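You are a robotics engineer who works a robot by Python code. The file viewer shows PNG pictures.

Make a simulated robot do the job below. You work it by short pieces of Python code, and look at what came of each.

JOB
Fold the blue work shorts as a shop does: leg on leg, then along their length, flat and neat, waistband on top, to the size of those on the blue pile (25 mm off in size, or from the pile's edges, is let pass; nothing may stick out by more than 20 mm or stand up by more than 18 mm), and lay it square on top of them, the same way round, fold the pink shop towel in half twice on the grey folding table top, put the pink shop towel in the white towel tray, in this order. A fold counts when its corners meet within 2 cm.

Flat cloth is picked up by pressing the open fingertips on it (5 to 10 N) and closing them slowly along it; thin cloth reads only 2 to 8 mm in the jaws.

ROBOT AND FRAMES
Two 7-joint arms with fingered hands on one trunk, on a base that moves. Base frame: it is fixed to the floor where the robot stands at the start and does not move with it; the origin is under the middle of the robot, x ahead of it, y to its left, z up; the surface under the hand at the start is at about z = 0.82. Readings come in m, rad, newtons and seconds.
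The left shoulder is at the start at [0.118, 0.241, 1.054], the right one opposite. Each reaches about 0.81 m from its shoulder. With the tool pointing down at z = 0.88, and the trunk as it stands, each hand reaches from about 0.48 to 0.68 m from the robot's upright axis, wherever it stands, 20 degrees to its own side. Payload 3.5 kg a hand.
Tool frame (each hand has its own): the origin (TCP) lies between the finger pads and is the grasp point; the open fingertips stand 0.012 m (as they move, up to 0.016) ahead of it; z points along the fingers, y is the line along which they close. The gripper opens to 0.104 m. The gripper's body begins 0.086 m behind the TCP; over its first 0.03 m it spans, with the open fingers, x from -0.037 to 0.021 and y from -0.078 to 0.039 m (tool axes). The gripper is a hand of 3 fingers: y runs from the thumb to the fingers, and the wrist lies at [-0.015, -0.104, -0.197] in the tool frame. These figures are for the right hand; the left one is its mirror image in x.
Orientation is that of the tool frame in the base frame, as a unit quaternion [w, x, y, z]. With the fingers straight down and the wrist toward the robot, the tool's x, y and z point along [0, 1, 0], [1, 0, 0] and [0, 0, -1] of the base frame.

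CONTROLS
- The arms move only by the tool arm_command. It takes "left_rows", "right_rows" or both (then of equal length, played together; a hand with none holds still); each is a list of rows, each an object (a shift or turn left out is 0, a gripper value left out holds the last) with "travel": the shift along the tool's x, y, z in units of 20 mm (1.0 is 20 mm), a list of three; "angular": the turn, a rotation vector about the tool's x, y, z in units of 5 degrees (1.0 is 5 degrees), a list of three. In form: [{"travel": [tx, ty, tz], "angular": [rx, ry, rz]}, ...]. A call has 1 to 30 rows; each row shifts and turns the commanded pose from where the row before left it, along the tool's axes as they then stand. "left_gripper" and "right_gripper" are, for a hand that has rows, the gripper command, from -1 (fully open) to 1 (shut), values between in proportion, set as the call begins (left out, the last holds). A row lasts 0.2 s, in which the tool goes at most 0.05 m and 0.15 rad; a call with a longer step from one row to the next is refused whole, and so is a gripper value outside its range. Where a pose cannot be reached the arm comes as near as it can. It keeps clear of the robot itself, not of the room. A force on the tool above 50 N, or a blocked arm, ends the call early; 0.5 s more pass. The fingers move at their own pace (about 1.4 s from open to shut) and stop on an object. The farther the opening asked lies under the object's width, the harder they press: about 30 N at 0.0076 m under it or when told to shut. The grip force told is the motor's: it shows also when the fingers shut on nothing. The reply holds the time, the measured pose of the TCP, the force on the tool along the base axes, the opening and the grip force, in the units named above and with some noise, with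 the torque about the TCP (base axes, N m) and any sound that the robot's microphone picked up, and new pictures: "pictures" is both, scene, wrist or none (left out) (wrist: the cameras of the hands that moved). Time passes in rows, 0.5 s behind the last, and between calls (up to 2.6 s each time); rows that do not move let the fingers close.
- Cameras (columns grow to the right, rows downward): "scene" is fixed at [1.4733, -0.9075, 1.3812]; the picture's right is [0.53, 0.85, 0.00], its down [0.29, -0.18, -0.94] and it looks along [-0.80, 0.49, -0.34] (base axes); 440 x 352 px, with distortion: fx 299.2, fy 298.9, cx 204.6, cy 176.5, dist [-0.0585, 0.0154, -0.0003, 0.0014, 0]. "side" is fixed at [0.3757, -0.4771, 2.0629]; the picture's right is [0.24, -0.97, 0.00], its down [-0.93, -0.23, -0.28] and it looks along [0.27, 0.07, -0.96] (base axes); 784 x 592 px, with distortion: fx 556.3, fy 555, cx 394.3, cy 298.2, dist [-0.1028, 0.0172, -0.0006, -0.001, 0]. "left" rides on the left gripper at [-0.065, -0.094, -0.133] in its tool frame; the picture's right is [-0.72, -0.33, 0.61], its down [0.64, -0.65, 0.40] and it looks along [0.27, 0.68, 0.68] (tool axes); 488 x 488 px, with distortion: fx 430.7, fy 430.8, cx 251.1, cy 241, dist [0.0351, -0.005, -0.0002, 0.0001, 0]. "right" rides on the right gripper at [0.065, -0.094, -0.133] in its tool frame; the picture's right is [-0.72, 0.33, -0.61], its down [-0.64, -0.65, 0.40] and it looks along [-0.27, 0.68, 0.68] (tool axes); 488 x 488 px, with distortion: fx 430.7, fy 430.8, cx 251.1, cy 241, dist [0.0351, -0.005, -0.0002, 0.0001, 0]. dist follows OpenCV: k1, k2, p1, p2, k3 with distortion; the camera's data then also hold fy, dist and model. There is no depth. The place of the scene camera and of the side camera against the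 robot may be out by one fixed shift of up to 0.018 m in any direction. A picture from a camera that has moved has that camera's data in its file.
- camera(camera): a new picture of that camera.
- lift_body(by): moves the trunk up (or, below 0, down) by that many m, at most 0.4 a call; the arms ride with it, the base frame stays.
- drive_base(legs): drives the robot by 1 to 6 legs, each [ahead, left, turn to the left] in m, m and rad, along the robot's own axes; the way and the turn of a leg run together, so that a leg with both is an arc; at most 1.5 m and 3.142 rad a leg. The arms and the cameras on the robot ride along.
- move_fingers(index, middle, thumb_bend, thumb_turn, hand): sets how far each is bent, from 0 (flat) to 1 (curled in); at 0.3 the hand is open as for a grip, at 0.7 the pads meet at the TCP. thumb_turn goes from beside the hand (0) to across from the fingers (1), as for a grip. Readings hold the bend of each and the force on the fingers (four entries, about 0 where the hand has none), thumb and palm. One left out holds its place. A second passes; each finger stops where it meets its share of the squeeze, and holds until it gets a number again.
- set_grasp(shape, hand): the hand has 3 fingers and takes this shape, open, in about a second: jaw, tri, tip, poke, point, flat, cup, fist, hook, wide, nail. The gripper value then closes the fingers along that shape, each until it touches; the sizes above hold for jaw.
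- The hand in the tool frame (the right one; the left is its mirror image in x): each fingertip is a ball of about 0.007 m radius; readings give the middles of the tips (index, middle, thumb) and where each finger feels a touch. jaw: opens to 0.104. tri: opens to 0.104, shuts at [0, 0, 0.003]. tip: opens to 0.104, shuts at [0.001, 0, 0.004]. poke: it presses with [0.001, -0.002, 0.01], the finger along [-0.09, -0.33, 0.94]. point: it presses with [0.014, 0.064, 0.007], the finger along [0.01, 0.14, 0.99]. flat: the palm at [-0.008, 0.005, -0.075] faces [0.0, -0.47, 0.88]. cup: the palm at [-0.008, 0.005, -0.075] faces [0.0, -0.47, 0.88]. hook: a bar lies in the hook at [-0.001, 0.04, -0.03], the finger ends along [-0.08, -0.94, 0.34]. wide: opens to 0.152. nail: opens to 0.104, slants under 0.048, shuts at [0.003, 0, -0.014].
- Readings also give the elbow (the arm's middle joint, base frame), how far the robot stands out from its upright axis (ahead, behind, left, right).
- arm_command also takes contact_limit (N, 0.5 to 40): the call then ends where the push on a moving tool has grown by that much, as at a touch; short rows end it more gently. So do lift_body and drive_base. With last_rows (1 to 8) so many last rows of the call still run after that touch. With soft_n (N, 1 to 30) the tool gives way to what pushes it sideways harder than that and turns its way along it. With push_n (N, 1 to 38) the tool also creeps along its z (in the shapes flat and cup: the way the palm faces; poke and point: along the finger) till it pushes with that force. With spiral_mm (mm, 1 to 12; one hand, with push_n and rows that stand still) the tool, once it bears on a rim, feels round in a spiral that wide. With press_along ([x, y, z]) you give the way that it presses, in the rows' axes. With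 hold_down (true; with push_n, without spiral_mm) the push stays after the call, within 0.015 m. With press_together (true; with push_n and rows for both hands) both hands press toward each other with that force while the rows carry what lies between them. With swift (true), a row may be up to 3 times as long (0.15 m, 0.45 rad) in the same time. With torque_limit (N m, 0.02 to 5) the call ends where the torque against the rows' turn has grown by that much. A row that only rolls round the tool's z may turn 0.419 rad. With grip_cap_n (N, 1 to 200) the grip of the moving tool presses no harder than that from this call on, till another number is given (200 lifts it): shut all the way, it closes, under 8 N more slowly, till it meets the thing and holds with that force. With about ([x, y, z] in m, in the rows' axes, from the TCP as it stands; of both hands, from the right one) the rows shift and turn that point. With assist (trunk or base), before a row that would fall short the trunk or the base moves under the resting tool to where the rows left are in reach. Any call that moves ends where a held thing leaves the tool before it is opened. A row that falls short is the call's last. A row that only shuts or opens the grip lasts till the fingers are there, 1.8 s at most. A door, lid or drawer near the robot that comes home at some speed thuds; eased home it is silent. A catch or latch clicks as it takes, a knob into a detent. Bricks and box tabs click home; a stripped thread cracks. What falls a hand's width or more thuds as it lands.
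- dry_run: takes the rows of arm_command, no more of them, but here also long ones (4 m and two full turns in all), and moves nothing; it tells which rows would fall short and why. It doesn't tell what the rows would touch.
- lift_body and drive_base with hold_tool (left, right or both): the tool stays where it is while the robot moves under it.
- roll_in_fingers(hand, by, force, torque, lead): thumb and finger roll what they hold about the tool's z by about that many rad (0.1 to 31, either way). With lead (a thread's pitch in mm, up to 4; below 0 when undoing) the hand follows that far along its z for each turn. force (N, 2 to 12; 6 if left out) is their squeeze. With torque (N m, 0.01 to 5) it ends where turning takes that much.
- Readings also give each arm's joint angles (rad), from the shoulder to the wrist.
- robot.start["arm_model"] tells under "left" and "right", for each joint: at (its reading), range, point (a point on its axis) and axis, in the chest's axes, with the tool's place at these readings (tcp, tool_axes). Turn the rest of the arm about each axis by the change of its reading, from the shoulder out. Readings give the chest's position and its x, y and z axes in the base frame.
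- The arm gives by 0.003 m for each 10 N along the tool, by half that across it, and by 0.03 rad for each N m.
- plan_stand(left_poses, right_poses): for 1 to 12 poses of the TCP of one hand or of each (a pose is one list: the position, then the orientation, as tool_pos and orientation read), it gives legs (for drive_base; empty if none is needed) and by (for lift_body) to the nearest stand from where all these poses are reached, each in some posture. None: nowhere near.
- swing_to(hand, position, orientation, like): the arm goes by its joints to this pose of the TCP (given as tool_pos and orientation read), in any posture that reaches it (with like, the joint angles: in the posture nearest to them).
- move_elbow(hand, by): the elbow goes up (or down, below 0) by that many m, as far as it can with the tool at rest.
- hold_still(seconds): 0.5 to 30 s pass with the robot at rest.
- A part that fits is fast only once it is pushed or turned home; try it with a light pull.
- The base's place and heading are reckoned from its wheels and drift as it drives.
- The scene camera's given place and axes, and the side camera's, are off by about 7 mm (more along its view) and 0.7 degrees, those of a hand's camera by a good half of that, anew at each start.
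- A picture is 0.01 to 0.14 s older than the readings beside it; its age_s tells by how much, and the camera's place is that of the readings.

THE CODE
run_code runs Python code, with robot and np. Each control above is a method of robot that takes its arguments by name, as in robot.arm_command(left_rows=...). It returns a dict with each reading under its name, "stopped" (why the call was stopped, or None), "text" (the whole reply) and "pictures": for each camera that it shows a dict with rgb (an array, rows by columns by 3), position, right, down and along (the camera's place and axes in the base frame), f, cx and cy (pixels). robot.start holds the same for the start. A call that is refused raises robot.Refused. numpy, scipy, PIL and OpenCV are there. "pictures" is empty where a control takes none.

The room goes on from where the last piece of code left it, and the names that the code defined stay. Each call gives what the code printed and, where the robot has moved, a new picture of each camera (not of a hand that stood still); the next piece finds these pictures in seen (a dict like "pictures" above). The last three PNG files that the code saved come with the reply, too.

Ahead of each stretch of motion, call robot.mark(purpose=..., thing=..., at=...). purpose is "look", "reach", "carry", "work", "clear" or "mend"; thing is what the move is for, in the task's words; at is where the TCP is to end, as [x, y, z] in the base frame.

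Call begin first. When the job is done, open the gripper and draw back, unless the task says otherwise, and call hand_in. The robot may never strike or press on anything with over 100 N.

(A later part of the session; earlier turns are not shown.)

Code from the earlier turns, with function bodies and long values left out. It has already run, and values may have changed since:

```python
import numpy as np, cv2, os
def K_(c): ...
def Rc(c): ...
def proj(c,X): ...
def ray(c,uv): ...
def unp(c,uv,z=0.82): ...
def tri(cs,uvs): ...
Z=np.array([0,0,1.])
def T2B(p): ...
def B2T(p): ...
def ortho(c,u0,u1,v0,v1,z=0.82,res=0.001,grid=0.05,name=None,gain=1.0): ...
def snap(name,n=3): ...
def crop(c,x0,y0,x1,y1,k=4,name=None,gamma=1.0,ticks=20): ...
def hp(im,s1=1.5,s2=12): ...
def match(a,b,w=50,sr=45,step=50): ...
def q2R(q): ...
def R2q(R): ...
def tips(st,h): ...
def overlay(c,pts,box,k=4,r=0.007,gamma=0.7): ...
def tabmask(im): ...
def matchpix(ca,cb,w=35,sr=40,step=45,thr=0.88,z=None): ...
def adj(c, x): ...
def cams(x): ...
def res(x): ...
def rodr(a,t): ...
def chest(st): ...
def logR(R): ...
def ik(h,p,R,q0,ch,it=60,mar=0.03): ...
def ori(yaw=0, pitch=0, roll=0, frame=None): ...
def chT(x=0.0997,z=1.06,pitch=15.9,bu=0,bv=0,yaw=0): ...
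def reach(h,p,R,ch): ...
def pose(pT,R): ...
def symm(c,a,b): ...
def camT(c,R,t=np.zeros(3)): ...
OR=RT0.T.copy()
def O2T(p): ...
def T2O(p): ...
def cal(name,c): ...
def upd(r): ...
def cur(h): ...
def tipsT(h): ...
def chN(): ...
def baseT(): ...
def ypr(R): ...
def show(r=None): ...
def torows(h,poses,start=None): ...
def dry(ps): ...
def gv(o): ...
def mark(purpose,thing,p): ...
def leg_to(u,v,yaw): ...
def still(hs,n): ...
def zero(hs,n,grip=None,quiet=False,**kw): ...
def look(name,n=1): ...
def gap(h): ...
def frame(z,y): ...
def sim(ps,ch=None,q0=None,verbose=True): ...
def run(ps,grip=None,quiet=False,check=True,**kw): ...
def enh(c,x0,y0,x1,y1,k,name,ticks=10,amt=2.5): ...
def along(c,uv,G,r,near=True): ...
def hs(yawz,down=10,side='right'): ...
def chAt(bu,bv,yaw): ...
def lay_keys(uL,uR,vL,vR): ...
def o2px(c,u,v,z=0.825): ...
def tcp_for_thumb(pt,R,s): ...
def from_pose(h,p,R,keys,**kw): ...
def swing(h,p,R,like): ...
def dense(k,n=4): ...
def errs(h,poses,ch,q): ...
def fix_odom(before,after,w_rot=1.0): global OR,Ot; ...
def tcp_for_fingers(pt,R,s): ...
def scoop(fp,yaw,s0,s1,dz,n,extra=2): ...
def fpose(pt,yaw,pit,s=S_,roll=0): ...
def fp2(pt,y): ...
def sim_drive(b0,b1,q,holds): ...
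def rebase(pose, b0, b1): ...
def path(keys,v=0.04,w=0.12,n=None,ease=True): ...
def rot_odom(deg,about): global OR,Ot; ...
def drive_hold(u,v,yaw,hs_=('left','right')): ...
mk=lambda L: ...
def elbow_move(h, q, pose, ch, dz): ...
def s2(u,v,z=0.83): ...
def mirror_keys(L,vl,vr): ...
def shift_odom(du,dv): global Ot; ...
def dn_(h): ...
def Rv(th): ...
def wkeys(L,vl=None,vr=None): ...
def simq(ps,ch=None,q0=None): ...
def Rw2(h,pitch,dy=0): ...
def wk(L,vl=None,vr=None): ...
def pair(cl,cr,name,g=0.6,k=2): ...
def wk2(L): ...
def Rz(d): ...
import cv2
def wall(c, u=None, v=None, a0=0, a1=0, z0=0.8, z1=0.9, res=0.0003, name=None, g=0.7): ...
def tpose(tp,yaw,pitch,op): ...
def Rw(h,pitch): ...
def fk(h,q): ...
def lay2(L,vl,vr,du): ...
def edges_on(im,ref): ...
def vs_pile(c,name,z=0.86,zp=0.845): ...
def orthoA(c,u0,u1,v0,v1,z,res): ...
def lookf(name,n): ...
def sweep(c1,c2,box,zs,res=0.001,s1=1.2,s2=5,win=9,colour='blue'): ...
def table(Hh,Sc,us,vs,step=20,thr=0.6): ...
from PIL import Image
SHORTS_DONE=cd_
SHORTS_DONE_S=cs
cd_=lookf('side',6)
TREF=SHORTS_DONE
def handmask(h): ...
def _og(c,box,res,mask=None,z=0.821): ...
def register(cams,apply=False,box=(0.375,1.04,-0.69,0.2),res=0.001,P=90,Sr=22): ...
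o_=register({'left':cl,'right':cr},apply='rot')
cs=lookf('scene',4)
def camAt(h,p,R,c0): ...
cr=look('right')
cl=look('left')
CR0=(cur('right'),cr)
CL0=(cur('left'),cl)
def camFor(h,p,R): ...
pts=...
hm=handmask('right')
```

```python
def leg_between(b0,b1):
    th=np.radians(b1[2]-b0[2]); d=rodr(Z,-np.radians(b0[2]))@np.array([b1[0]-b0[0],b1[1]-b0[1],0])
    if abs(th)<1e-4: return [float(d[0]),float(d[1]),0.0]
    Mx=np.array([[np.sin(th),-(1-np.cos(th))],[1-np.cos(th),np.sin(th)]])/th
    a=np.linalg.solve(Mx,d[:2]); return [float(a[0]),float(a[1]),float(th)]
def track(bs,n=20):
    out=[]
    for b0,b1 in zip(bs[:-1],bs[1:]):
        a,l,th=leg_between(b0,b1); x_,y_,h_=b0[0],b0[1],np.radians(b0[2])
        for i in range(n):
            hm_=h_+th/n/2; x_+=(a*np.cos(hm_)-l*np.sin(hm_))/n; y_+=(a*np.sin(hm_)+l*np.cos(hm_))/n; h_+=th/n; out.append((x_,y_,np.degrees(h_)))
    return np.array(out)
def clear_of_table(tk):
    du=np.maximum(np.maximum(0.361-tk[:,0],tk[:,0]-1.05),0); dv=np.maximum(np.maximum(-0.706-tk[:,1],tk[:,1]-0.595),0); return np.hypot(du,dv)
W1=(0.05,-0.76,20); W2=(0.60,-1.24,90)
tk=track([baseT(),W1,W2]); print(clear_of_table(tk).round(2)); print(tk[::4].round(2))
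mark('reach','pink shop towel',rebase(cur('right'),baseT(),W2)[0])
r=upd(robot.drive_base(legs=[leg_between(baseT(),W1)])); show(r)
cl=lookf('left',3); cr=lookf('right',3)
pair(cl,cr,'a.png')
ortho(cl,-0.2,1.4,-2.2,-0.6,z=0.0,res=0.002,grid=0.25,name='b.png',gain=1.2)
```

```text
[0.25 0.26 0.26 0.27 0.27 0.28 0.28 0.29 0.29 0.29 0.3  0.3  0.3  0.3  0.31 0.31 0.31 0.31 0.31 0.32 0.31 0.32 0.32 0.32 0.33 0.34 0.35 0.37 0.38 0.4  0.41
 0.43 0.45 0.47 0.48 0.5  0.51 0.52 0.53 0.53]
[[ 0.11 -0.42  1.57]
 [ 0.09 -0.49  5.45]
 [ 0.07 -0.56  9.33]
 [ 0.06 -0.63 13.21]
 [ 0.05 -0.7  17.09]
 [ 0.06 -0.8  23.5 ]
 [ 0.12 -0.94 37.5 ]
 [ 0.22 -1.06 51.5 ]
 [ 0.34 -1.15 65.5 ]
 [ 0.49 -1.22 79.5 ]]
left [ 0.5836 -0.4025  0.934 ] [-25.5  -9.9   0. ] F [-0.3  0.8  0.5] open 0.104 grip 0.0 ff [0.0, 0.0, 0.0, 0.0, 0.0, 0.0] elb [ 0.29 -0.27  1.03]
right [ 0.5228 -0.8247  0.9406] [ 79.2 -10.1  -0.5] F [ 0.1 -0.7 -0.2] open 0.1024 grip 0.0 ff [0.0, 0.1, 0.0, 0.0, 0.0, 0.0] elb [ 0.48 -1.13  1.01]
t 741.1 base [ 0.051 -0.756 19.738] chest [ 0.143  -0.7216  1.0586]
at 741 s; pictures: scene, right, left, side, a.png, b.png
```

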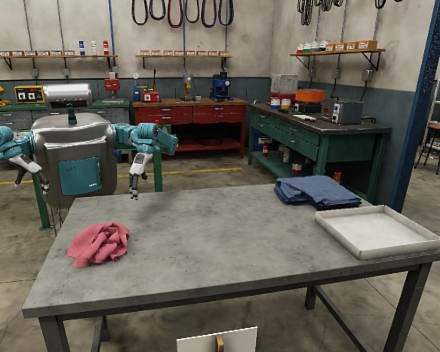

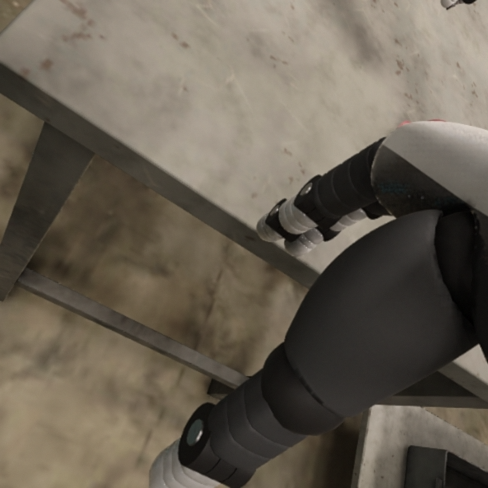

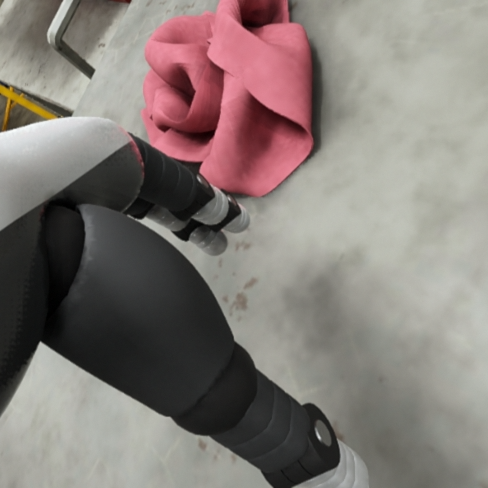

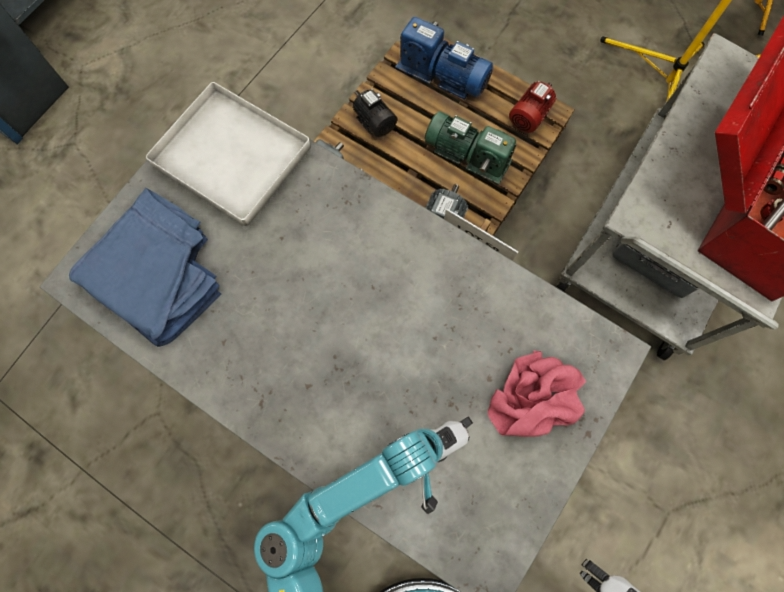

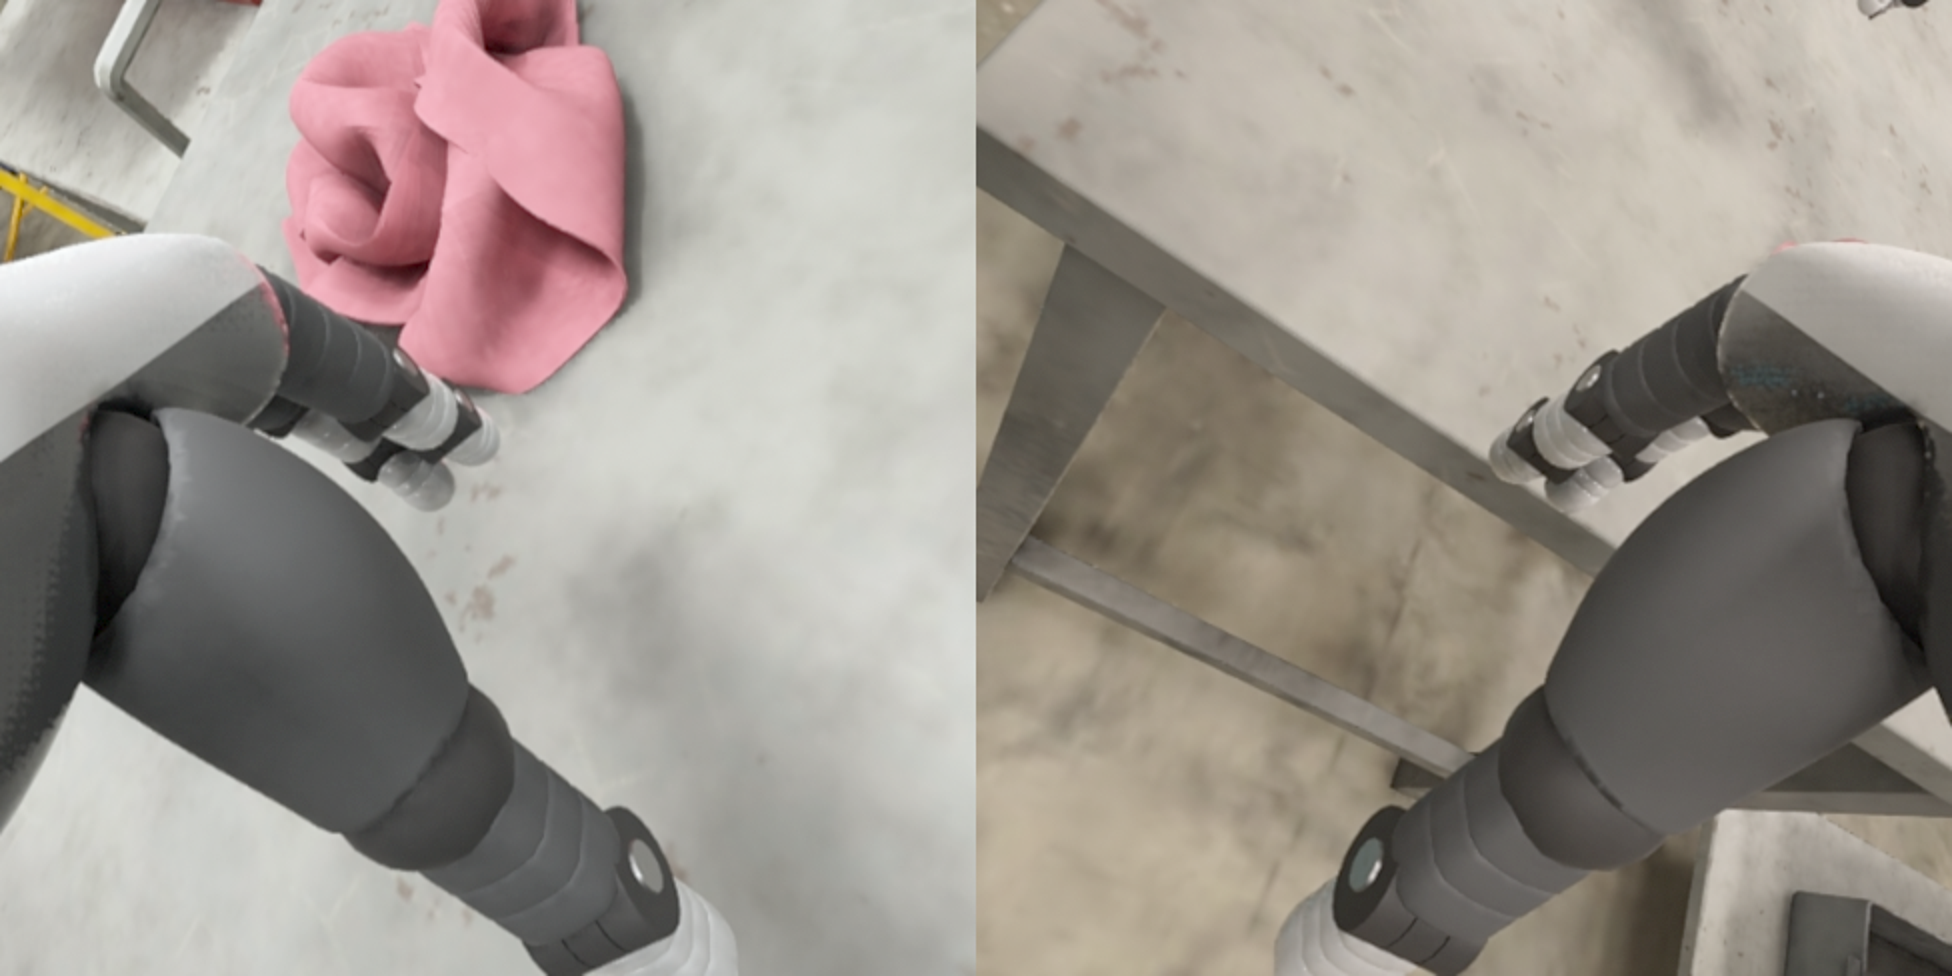

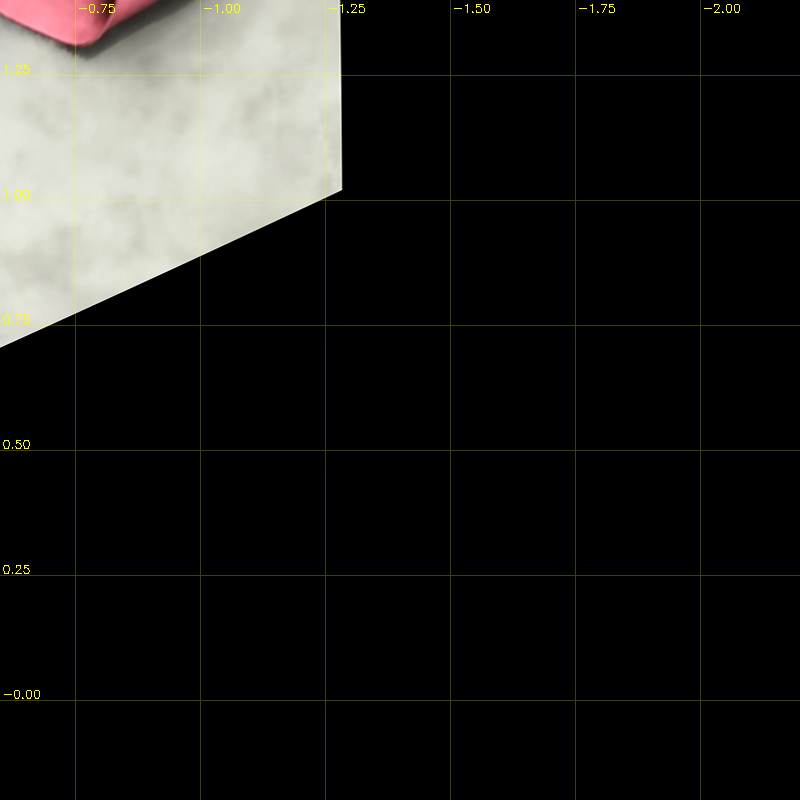

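```python
W2=(0.33,-1.03,55); W3=(0.72,-1.225,90)
tk=track([baseT(),W2,W3]); print(clear_of_table(tk).min().round(3)); print(tk[::4].round(2))
HEAP_L1=cl
mark('reach','pink shop towel',rebase(cur('right'),baseT(),W3)[0])
r=upd(robot.drive_base(legs=[leg_between(baseT(),W2),leg_between(W2,W3)])); show(r); print(r['stopped'])
cl=lookf('left',3); cr=lookf('right',3)
o_=register({'left':cl,'right':cr})
pair(cl,cr,'a.png')
```

```text
0.283
[[ 0.06 -0.77 21.5 ]
 [ 0.1  -0.84 28.55]
 [ 0.16 -0.9  35.61]
 [ 0.21 -0.95 42.66]
 [ 0.28 -1.   49.71]
 [ 0.35 -1.05 56.75]
 [ 0.42 -1.1  63.75]
 [ 0.49 -1.15 70.75]
 [ 0.57 -1.18 77.75]
 [ 0.65 -1.21 84.75]]
left [ 0.5497 -0.5954  0.9336] [46.4 -9.8 -0.2] F [-1.  -0.2 -1. ] open 0.104 grip 0.0 ff [0.0, 0.1, 0.1, 0.1, 0.0, 0.1] elb [ 0.33 -0.83  1.03]
right [ 0.9309 -0.7851  0.9407] [151.1 -10.2  -0.5] F [0.5 0.6 0.4] open 0.1024 grip 0.1 ff [0.1, 0.0, 0.1, 0.0, 0.1, 0.0] elb [ 1.21 -0.92  1.02]
t 746.0 base [ 0.721 -1.212 91.816] chest [ 0.7149 -1.1125  1.0593]
None
left 8 at [ 0.726 -0.418] shift [ 0.0175 -0.001 ] sd [0.0019 0.0007]
right 2 at [ 0.591 -0.587] shift [ 0.008  -0.0005] sd [0.     0.0005]
centre [ 0.699 -0.452] du,dv [ 0.0147 -0.0013] rot deg -0.89
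at 746 s; pictures: scene, right, left, side, a.png
```

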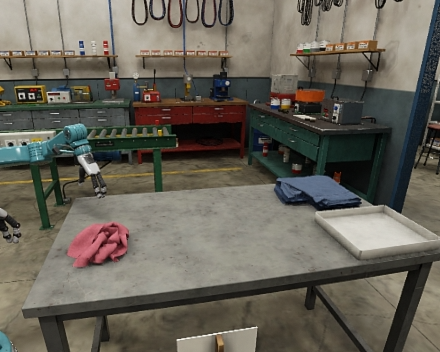

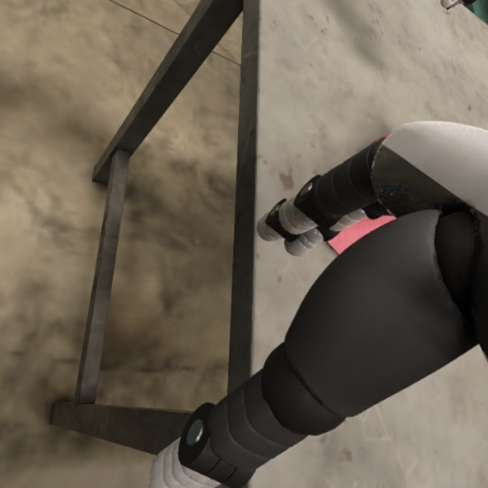

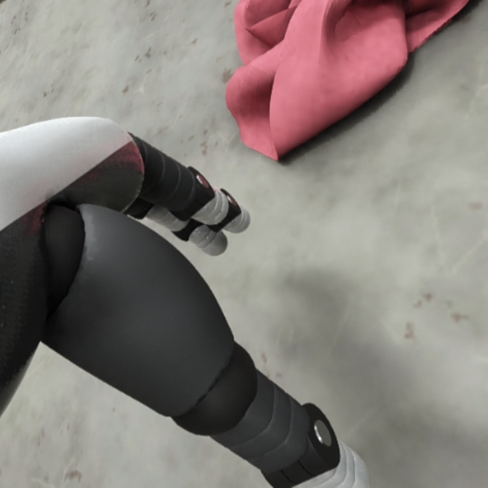

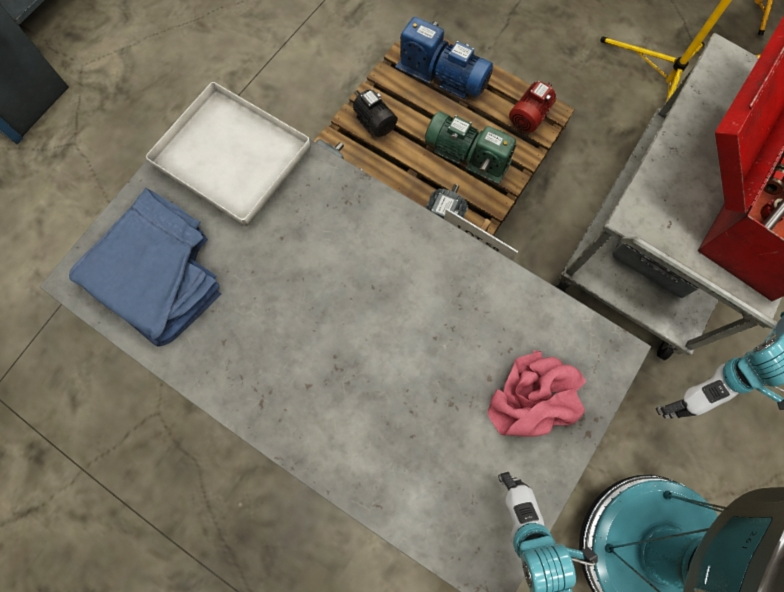

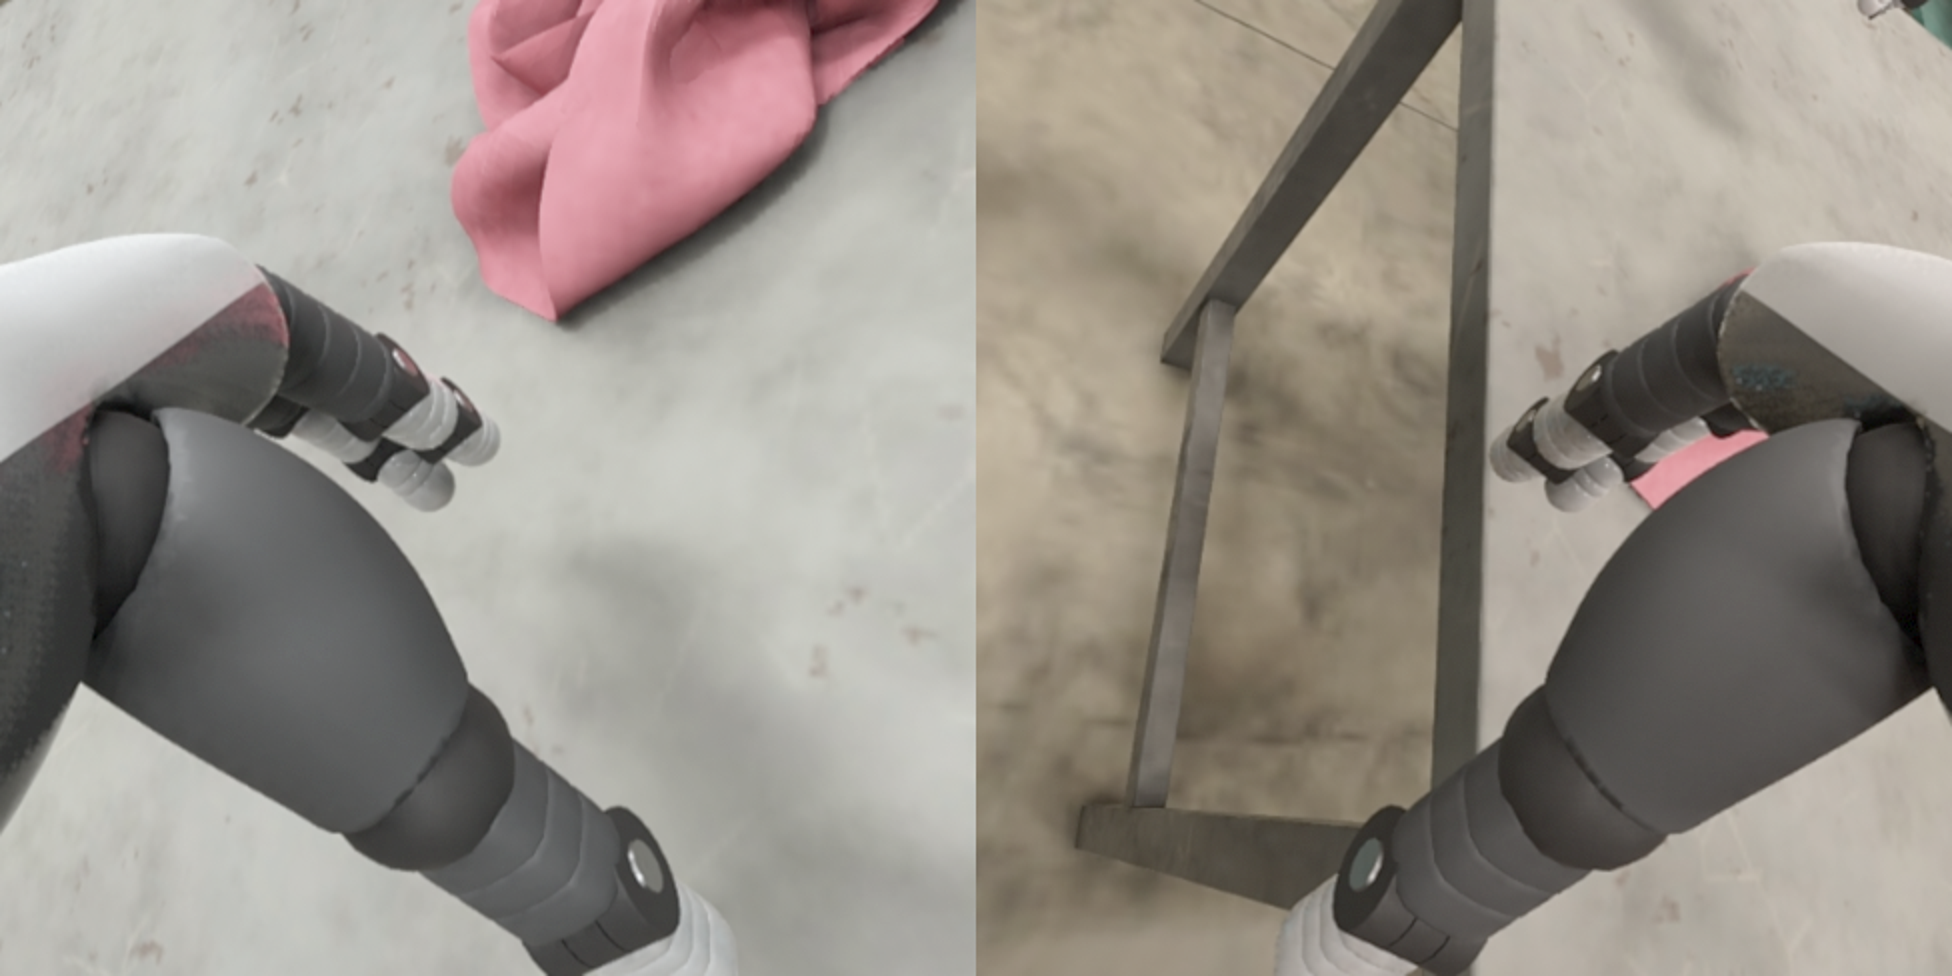

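```python
o_=register({'left':cl,'right':cr},P=70,Sr=28,box=(0.345,1.06,-0.73,0.2)); print(o_.round(3))
# right edge of table in right cam and side cam
print(unp(cr,np.array([(259.5,20),(257,150),(253.5,290),(251,370)]),0.821).round(4))
cd_=lookf('side',6)
print(unp(cd_,np.array([(650,346),(600,443),(560,521)]),0.821).round(4))
crop(cd_,520,320,700,560,4,'a.png',gamma=0.8)
Image.fromarray(overlay(cd_,tipsT('right'),(640,370,740,450),10)).save('b.png')
```

```text
left 14 at [ 0.663 -0.419] shift [ 0.0165 -0.001 ] sd [0.0016 0.0009]
right 4 at [ 0.637 -0.617] shift [ 0.008 -0.001] sd [0.0004 0.    ]
centre [ 0.657 -0.463] du,dv [ 0.0146 -0.0012] rot deg -0.76
[[ 1.     0.817 -0.268  0.018 -0.002  0.969]
 [ 1.     0.817 -0.313  0.018 -0.002  0.982]
 [ 1.     0.817 -0.358  0.018 -0.001  0.939]
 [ 1.     0.772 -0.268  0.018 -0.001  0.942]
 [ 1.     0.772 -0.313  0.018 -0.001  0.948]
 [ 1.     0.772 -0.358  0.018 -0.001  0.953]
 [ 1.     0.727 -0.403  0.016 -0.003  0.75 ]
 [ 1.     0.637 -0.538  0.013 -0.003  0.748]
 [ 1.     0.637 -0.583  0.015 -0.001  0.884]
 [ 1.     0.592 -0.583  0.015 -0.001  0.598]
 [ 1.     0.547 -0.583  0.015 -0.001  0.658]
 [ 1.     0.547 -0.628  0.015 -0.001  0.759]
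 [ 1.     0.412 -0.313  0.017  0.     0.9  ]
 [ 1.     0.412 -0.358  0.016  0.     0.82 ]
 [ 0.     0.682 -0.628  0.009 -0.001  0.732]
 [ 0.     0.637 -0.583  0.008 -0.001  0.606]
 [ 0.     0.637 -0.628  0.008 -0.001  0.816]
 [ 0.     0.592 -0.628  0.008 -0.001  0.845]]
[[ 0.6231 -0.7077  0.821 ]
 [ 0.7643 -0.7056  0.821 ]
 [ 0.8851 -0.7046  0.821 ]
 [ 0.9424 -0.7045  0.821 ]]
[[ 1.0475 -0.7043  0.821 ]
 [ 0.7885 -0.709   0.821 ]
 [ 0.5971 -0.7159  0.821 ]]
at 746 s; pictures: a.png, b.png
```

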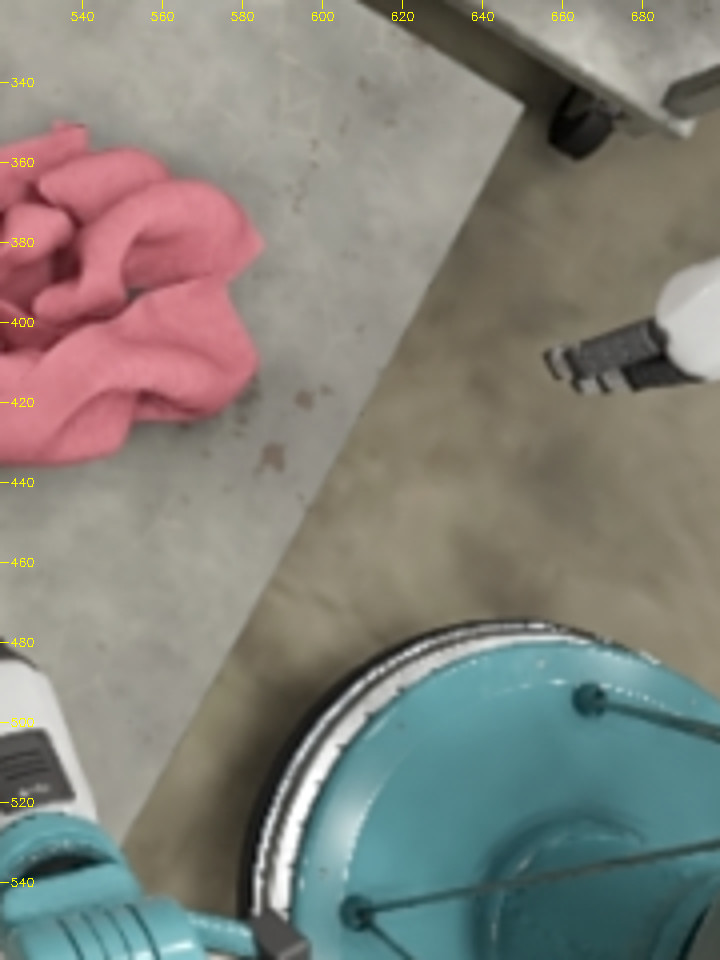

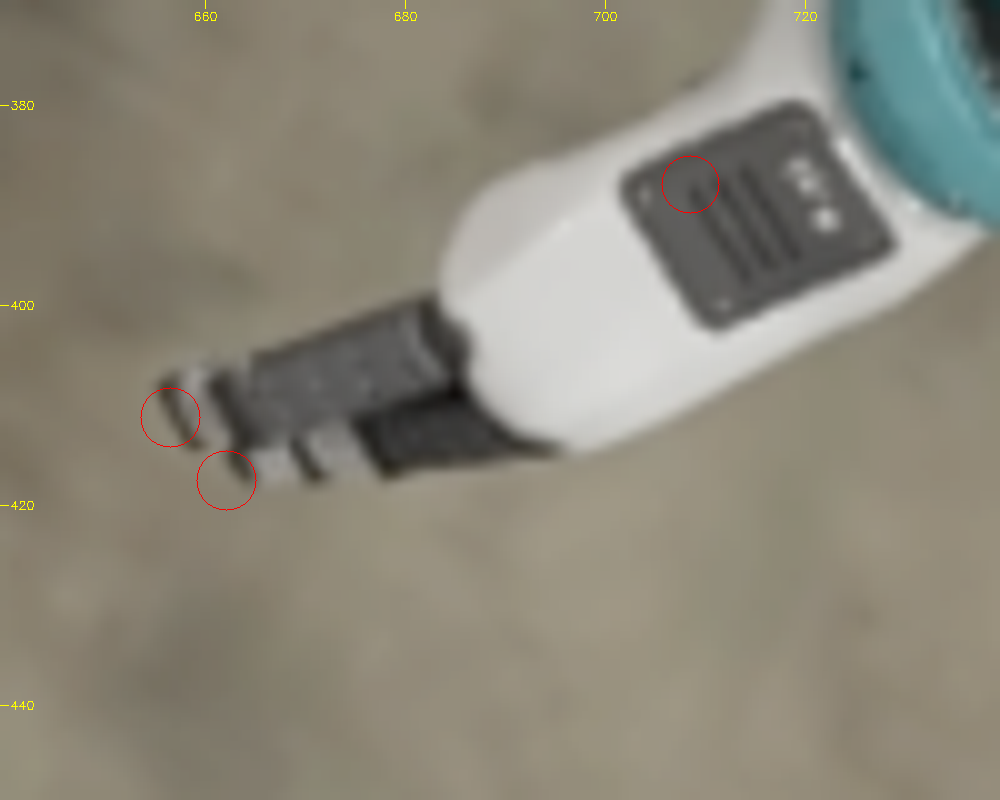

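```python
rot_odom(-0.5,np.array([0.63,-0.6,0])); shift_odom(0.0115,-0.001)
K=[fpose((0.885,-0.615,0.895),115,-8)]
ps=path({'right':K},v=0.03); print(simq(ps)[1])
mark('reach','pink shop towel',K[-1][0])
r=run(ps)
cr=lookf('right',4)
crop(cr,0,60,400,420,3,'a.png',gamma=0.8)
ortho(cr,0.78,0.96,-0.72,-0.52,z=0.823,res=0.0002,grid=0.02,name='b.png',gain=1.3)
```

```text
sim right err 0.0002 lowest joint over table 0.996 q [ 1.51  0.83 -0.91  1.99  1.21 -1.61  0.58] elbow [ 1.16 -0.87  1.  ]

left [ 0.5626 -0.5949  0.9343] [45.9 -9.8 -0.2] F [-0.7  0.2  0.7] open 0.104 grip 0.1 ff [0.0, 0.0, 0.1, 0.0, 0.0, 0.1] elb [ 0.34 -0.83  1.03]
right [ 0.9103 -0.6675  0.9069] [115.   -8.   -0.3] F [ 0.5 -0.1  0.9] open 0.1024 grip 0.1 ff [0.0, 0.0, 0.0, 0.0, 0.1, 0.0] elb [ 1.16 -0.87  0.99]
t 747.9 base [ 0.728 -1.214 91.316] chest [ 0.7226 -1.1157  1.0588]
at 748 s; pictures: scene, right, side, a.png, b.png
```

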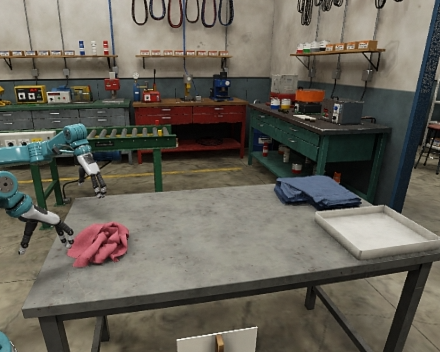

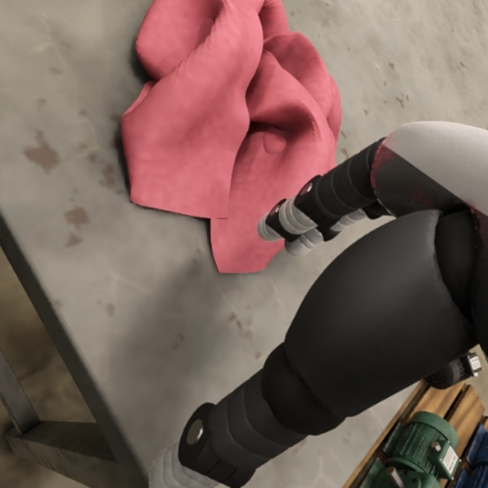

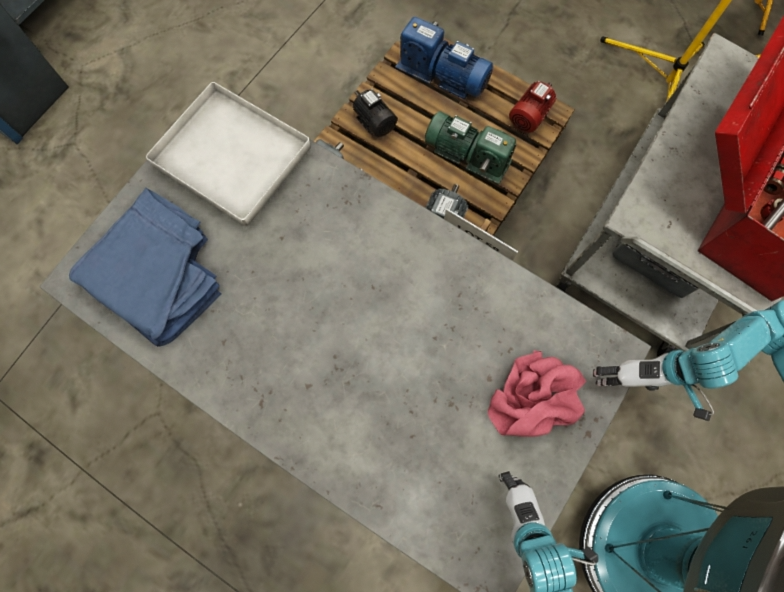

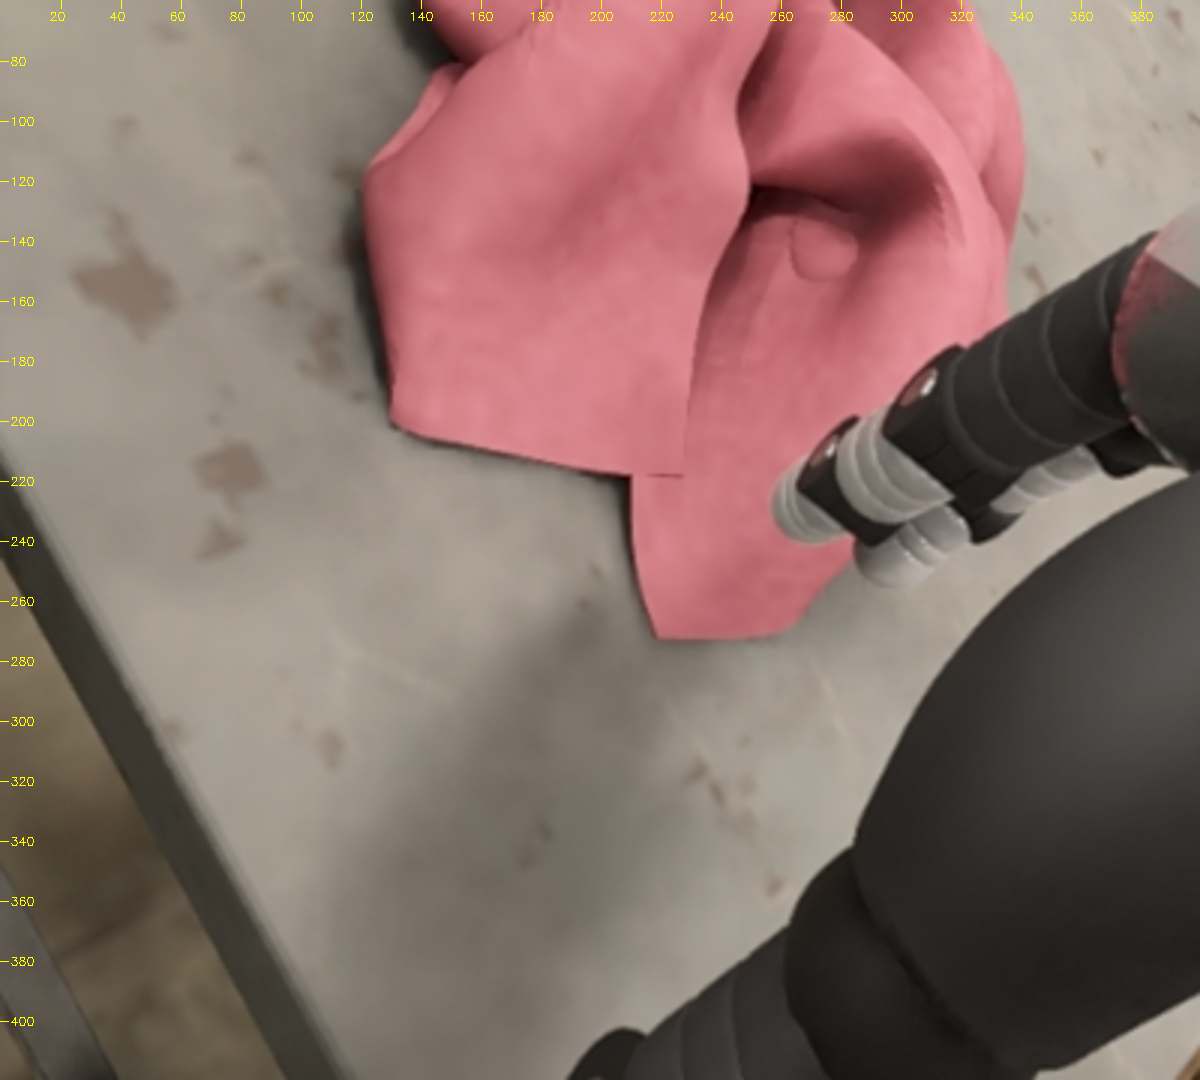

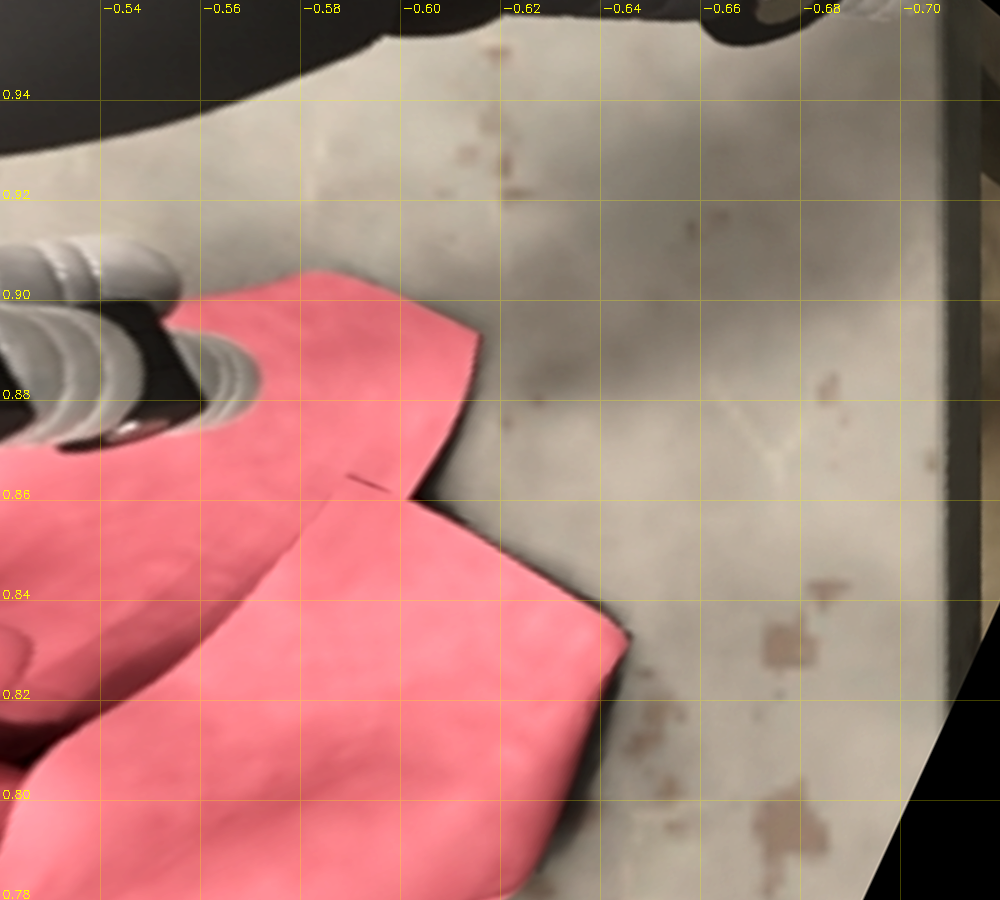

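```python
K=[fpose((0.884,-0.578,0.868),112,-8),fpose((0.883,-0.574,0.834),112,-8)]
mark('reach','pink shop towel',K[-1][0])
r=run(path({'right':K},v=0.016),quiet=True)
r=zero(['right'],6,push_n=5,press_along=dn_('right'),hold_down=True)
print(tipsT('right'))
cr=lookf('right',3)
crop(cr,0,60,400,420,3,'a.png',gamma=0.8)
```

```text
left [ 0.5625 -0.5954  0.9345] [45.9 -9.8 -0.2] F [ 0.1  0.3 -0.1] open 0.104 grip 0.0 ff [0.1, 0.0, 0.0, 0.0, 0.0, 0.0] elb [ 0.34 -0.83  1.03]
right [ 0.9037 -0.6274  0.8425] [112.   -7.5  -0. ] F [ 0.4 -0.9  5.4] open 0.1041 grip 0.0 ff [0.0, 0.0, 0.1, 0.0, 0.0, 0.1] elb [ 1.15 -0.87  0.96]
t 751.8 base [ 0.728 -1.214 91.316] chest [ 0.7224 -1.1162  1.0589]
[[ 0.8768 -0.5758  0.8318]
 [ 0.8924 -0.5703  0.8314]
 [ 0.9261 -0.6827  0.8484]]
at 752 s; pictures: scene, right, side, a.png
```

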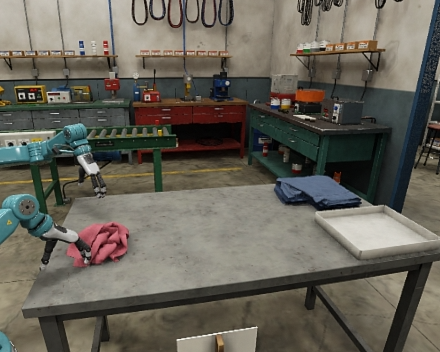

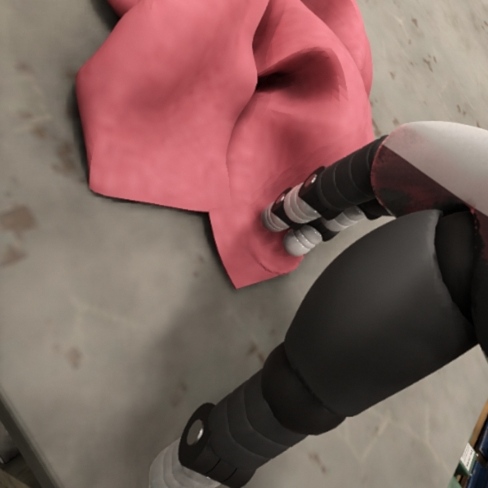

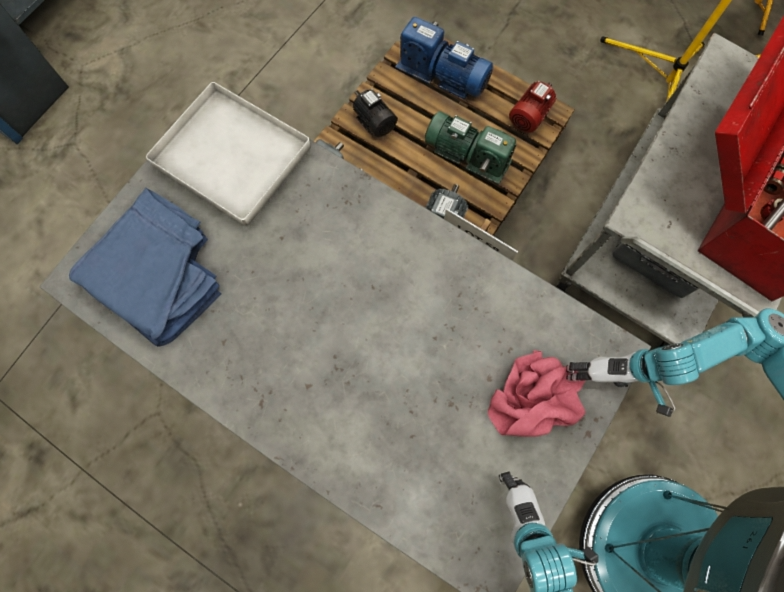

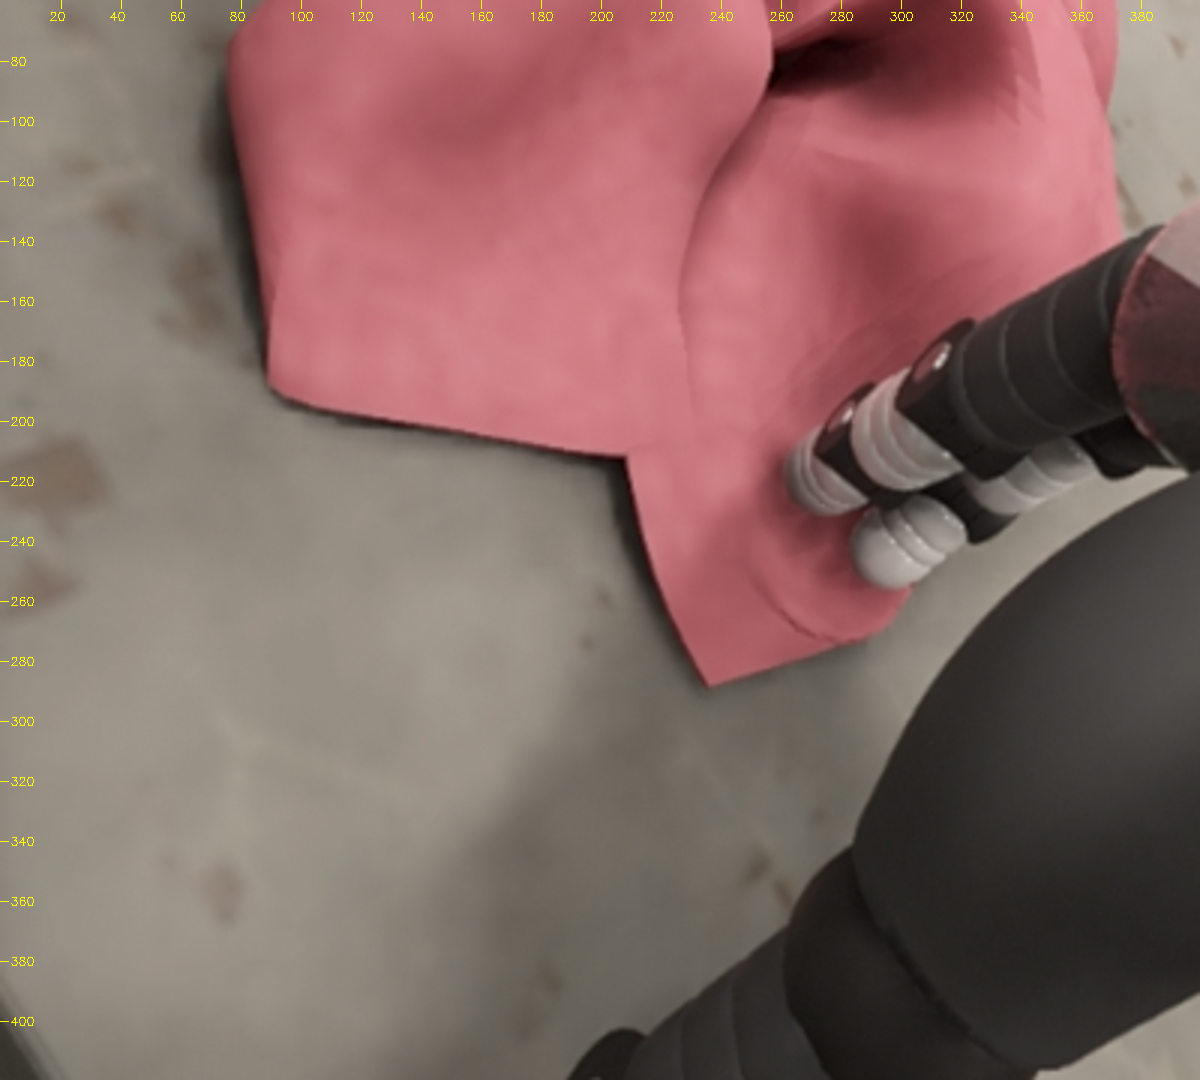

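```python
p,R=cur('right')
K=[(p+np.array([0.035,-0.123,0]),R)]
mark('work','pink shop towel',K[-1][0])
r=run(path({'right':K},n=16),push_n=5,press_along=dn_('right'),hold_down=True)
print(tipsT('right'))
cr=lookf('right',3); cd_=lookf('side',4); cs=lookf('scene',8)
crop(cr,0,60,400,420,3,'a.png',gamma=0.8)
ortho(cd_,0.62,1.02,-0.78,-0.40,z=0.825,res=0.0004,grid=0.05,name='b.png',gain=1.2)
crop(cs,20,200,145,300,9,'c.png',gamma=0.8,ticks=10)
```

```text
left [ 0.5624 -0.5951  0.9344] [45.9 -9.8 -0.2] F [-0.1 -1.   0.1] open 0.104 grip 0.0 ff [0.0, 0.1, 0.0, 0.0, 0.0, 0.0] elb [ 0.34 -0.83  1.03]
right [ 0.9375 -0.7497  0.8407] [112.1  -7.3   0.2] F [0.6 0.7 5.3] open 0.1013 grip 0.0 ff [0.1, 0.1, 0.0, 0.1, 0.1, 0.1] elb [ 1.22 -0.95  0.98]
t 755.5 base [ 0.728 -1.214 91.316] chest [ 0.7224 -1.1158  1.0588]
[[ 0.914  -0.7073  0.8295]
 [ 0.9265 -0.6906  0.8305]
 [ 0.96   -0.805   0.8465]]
at 755 s; pictures: scene, right, side, a.png, b.png, c.png
```

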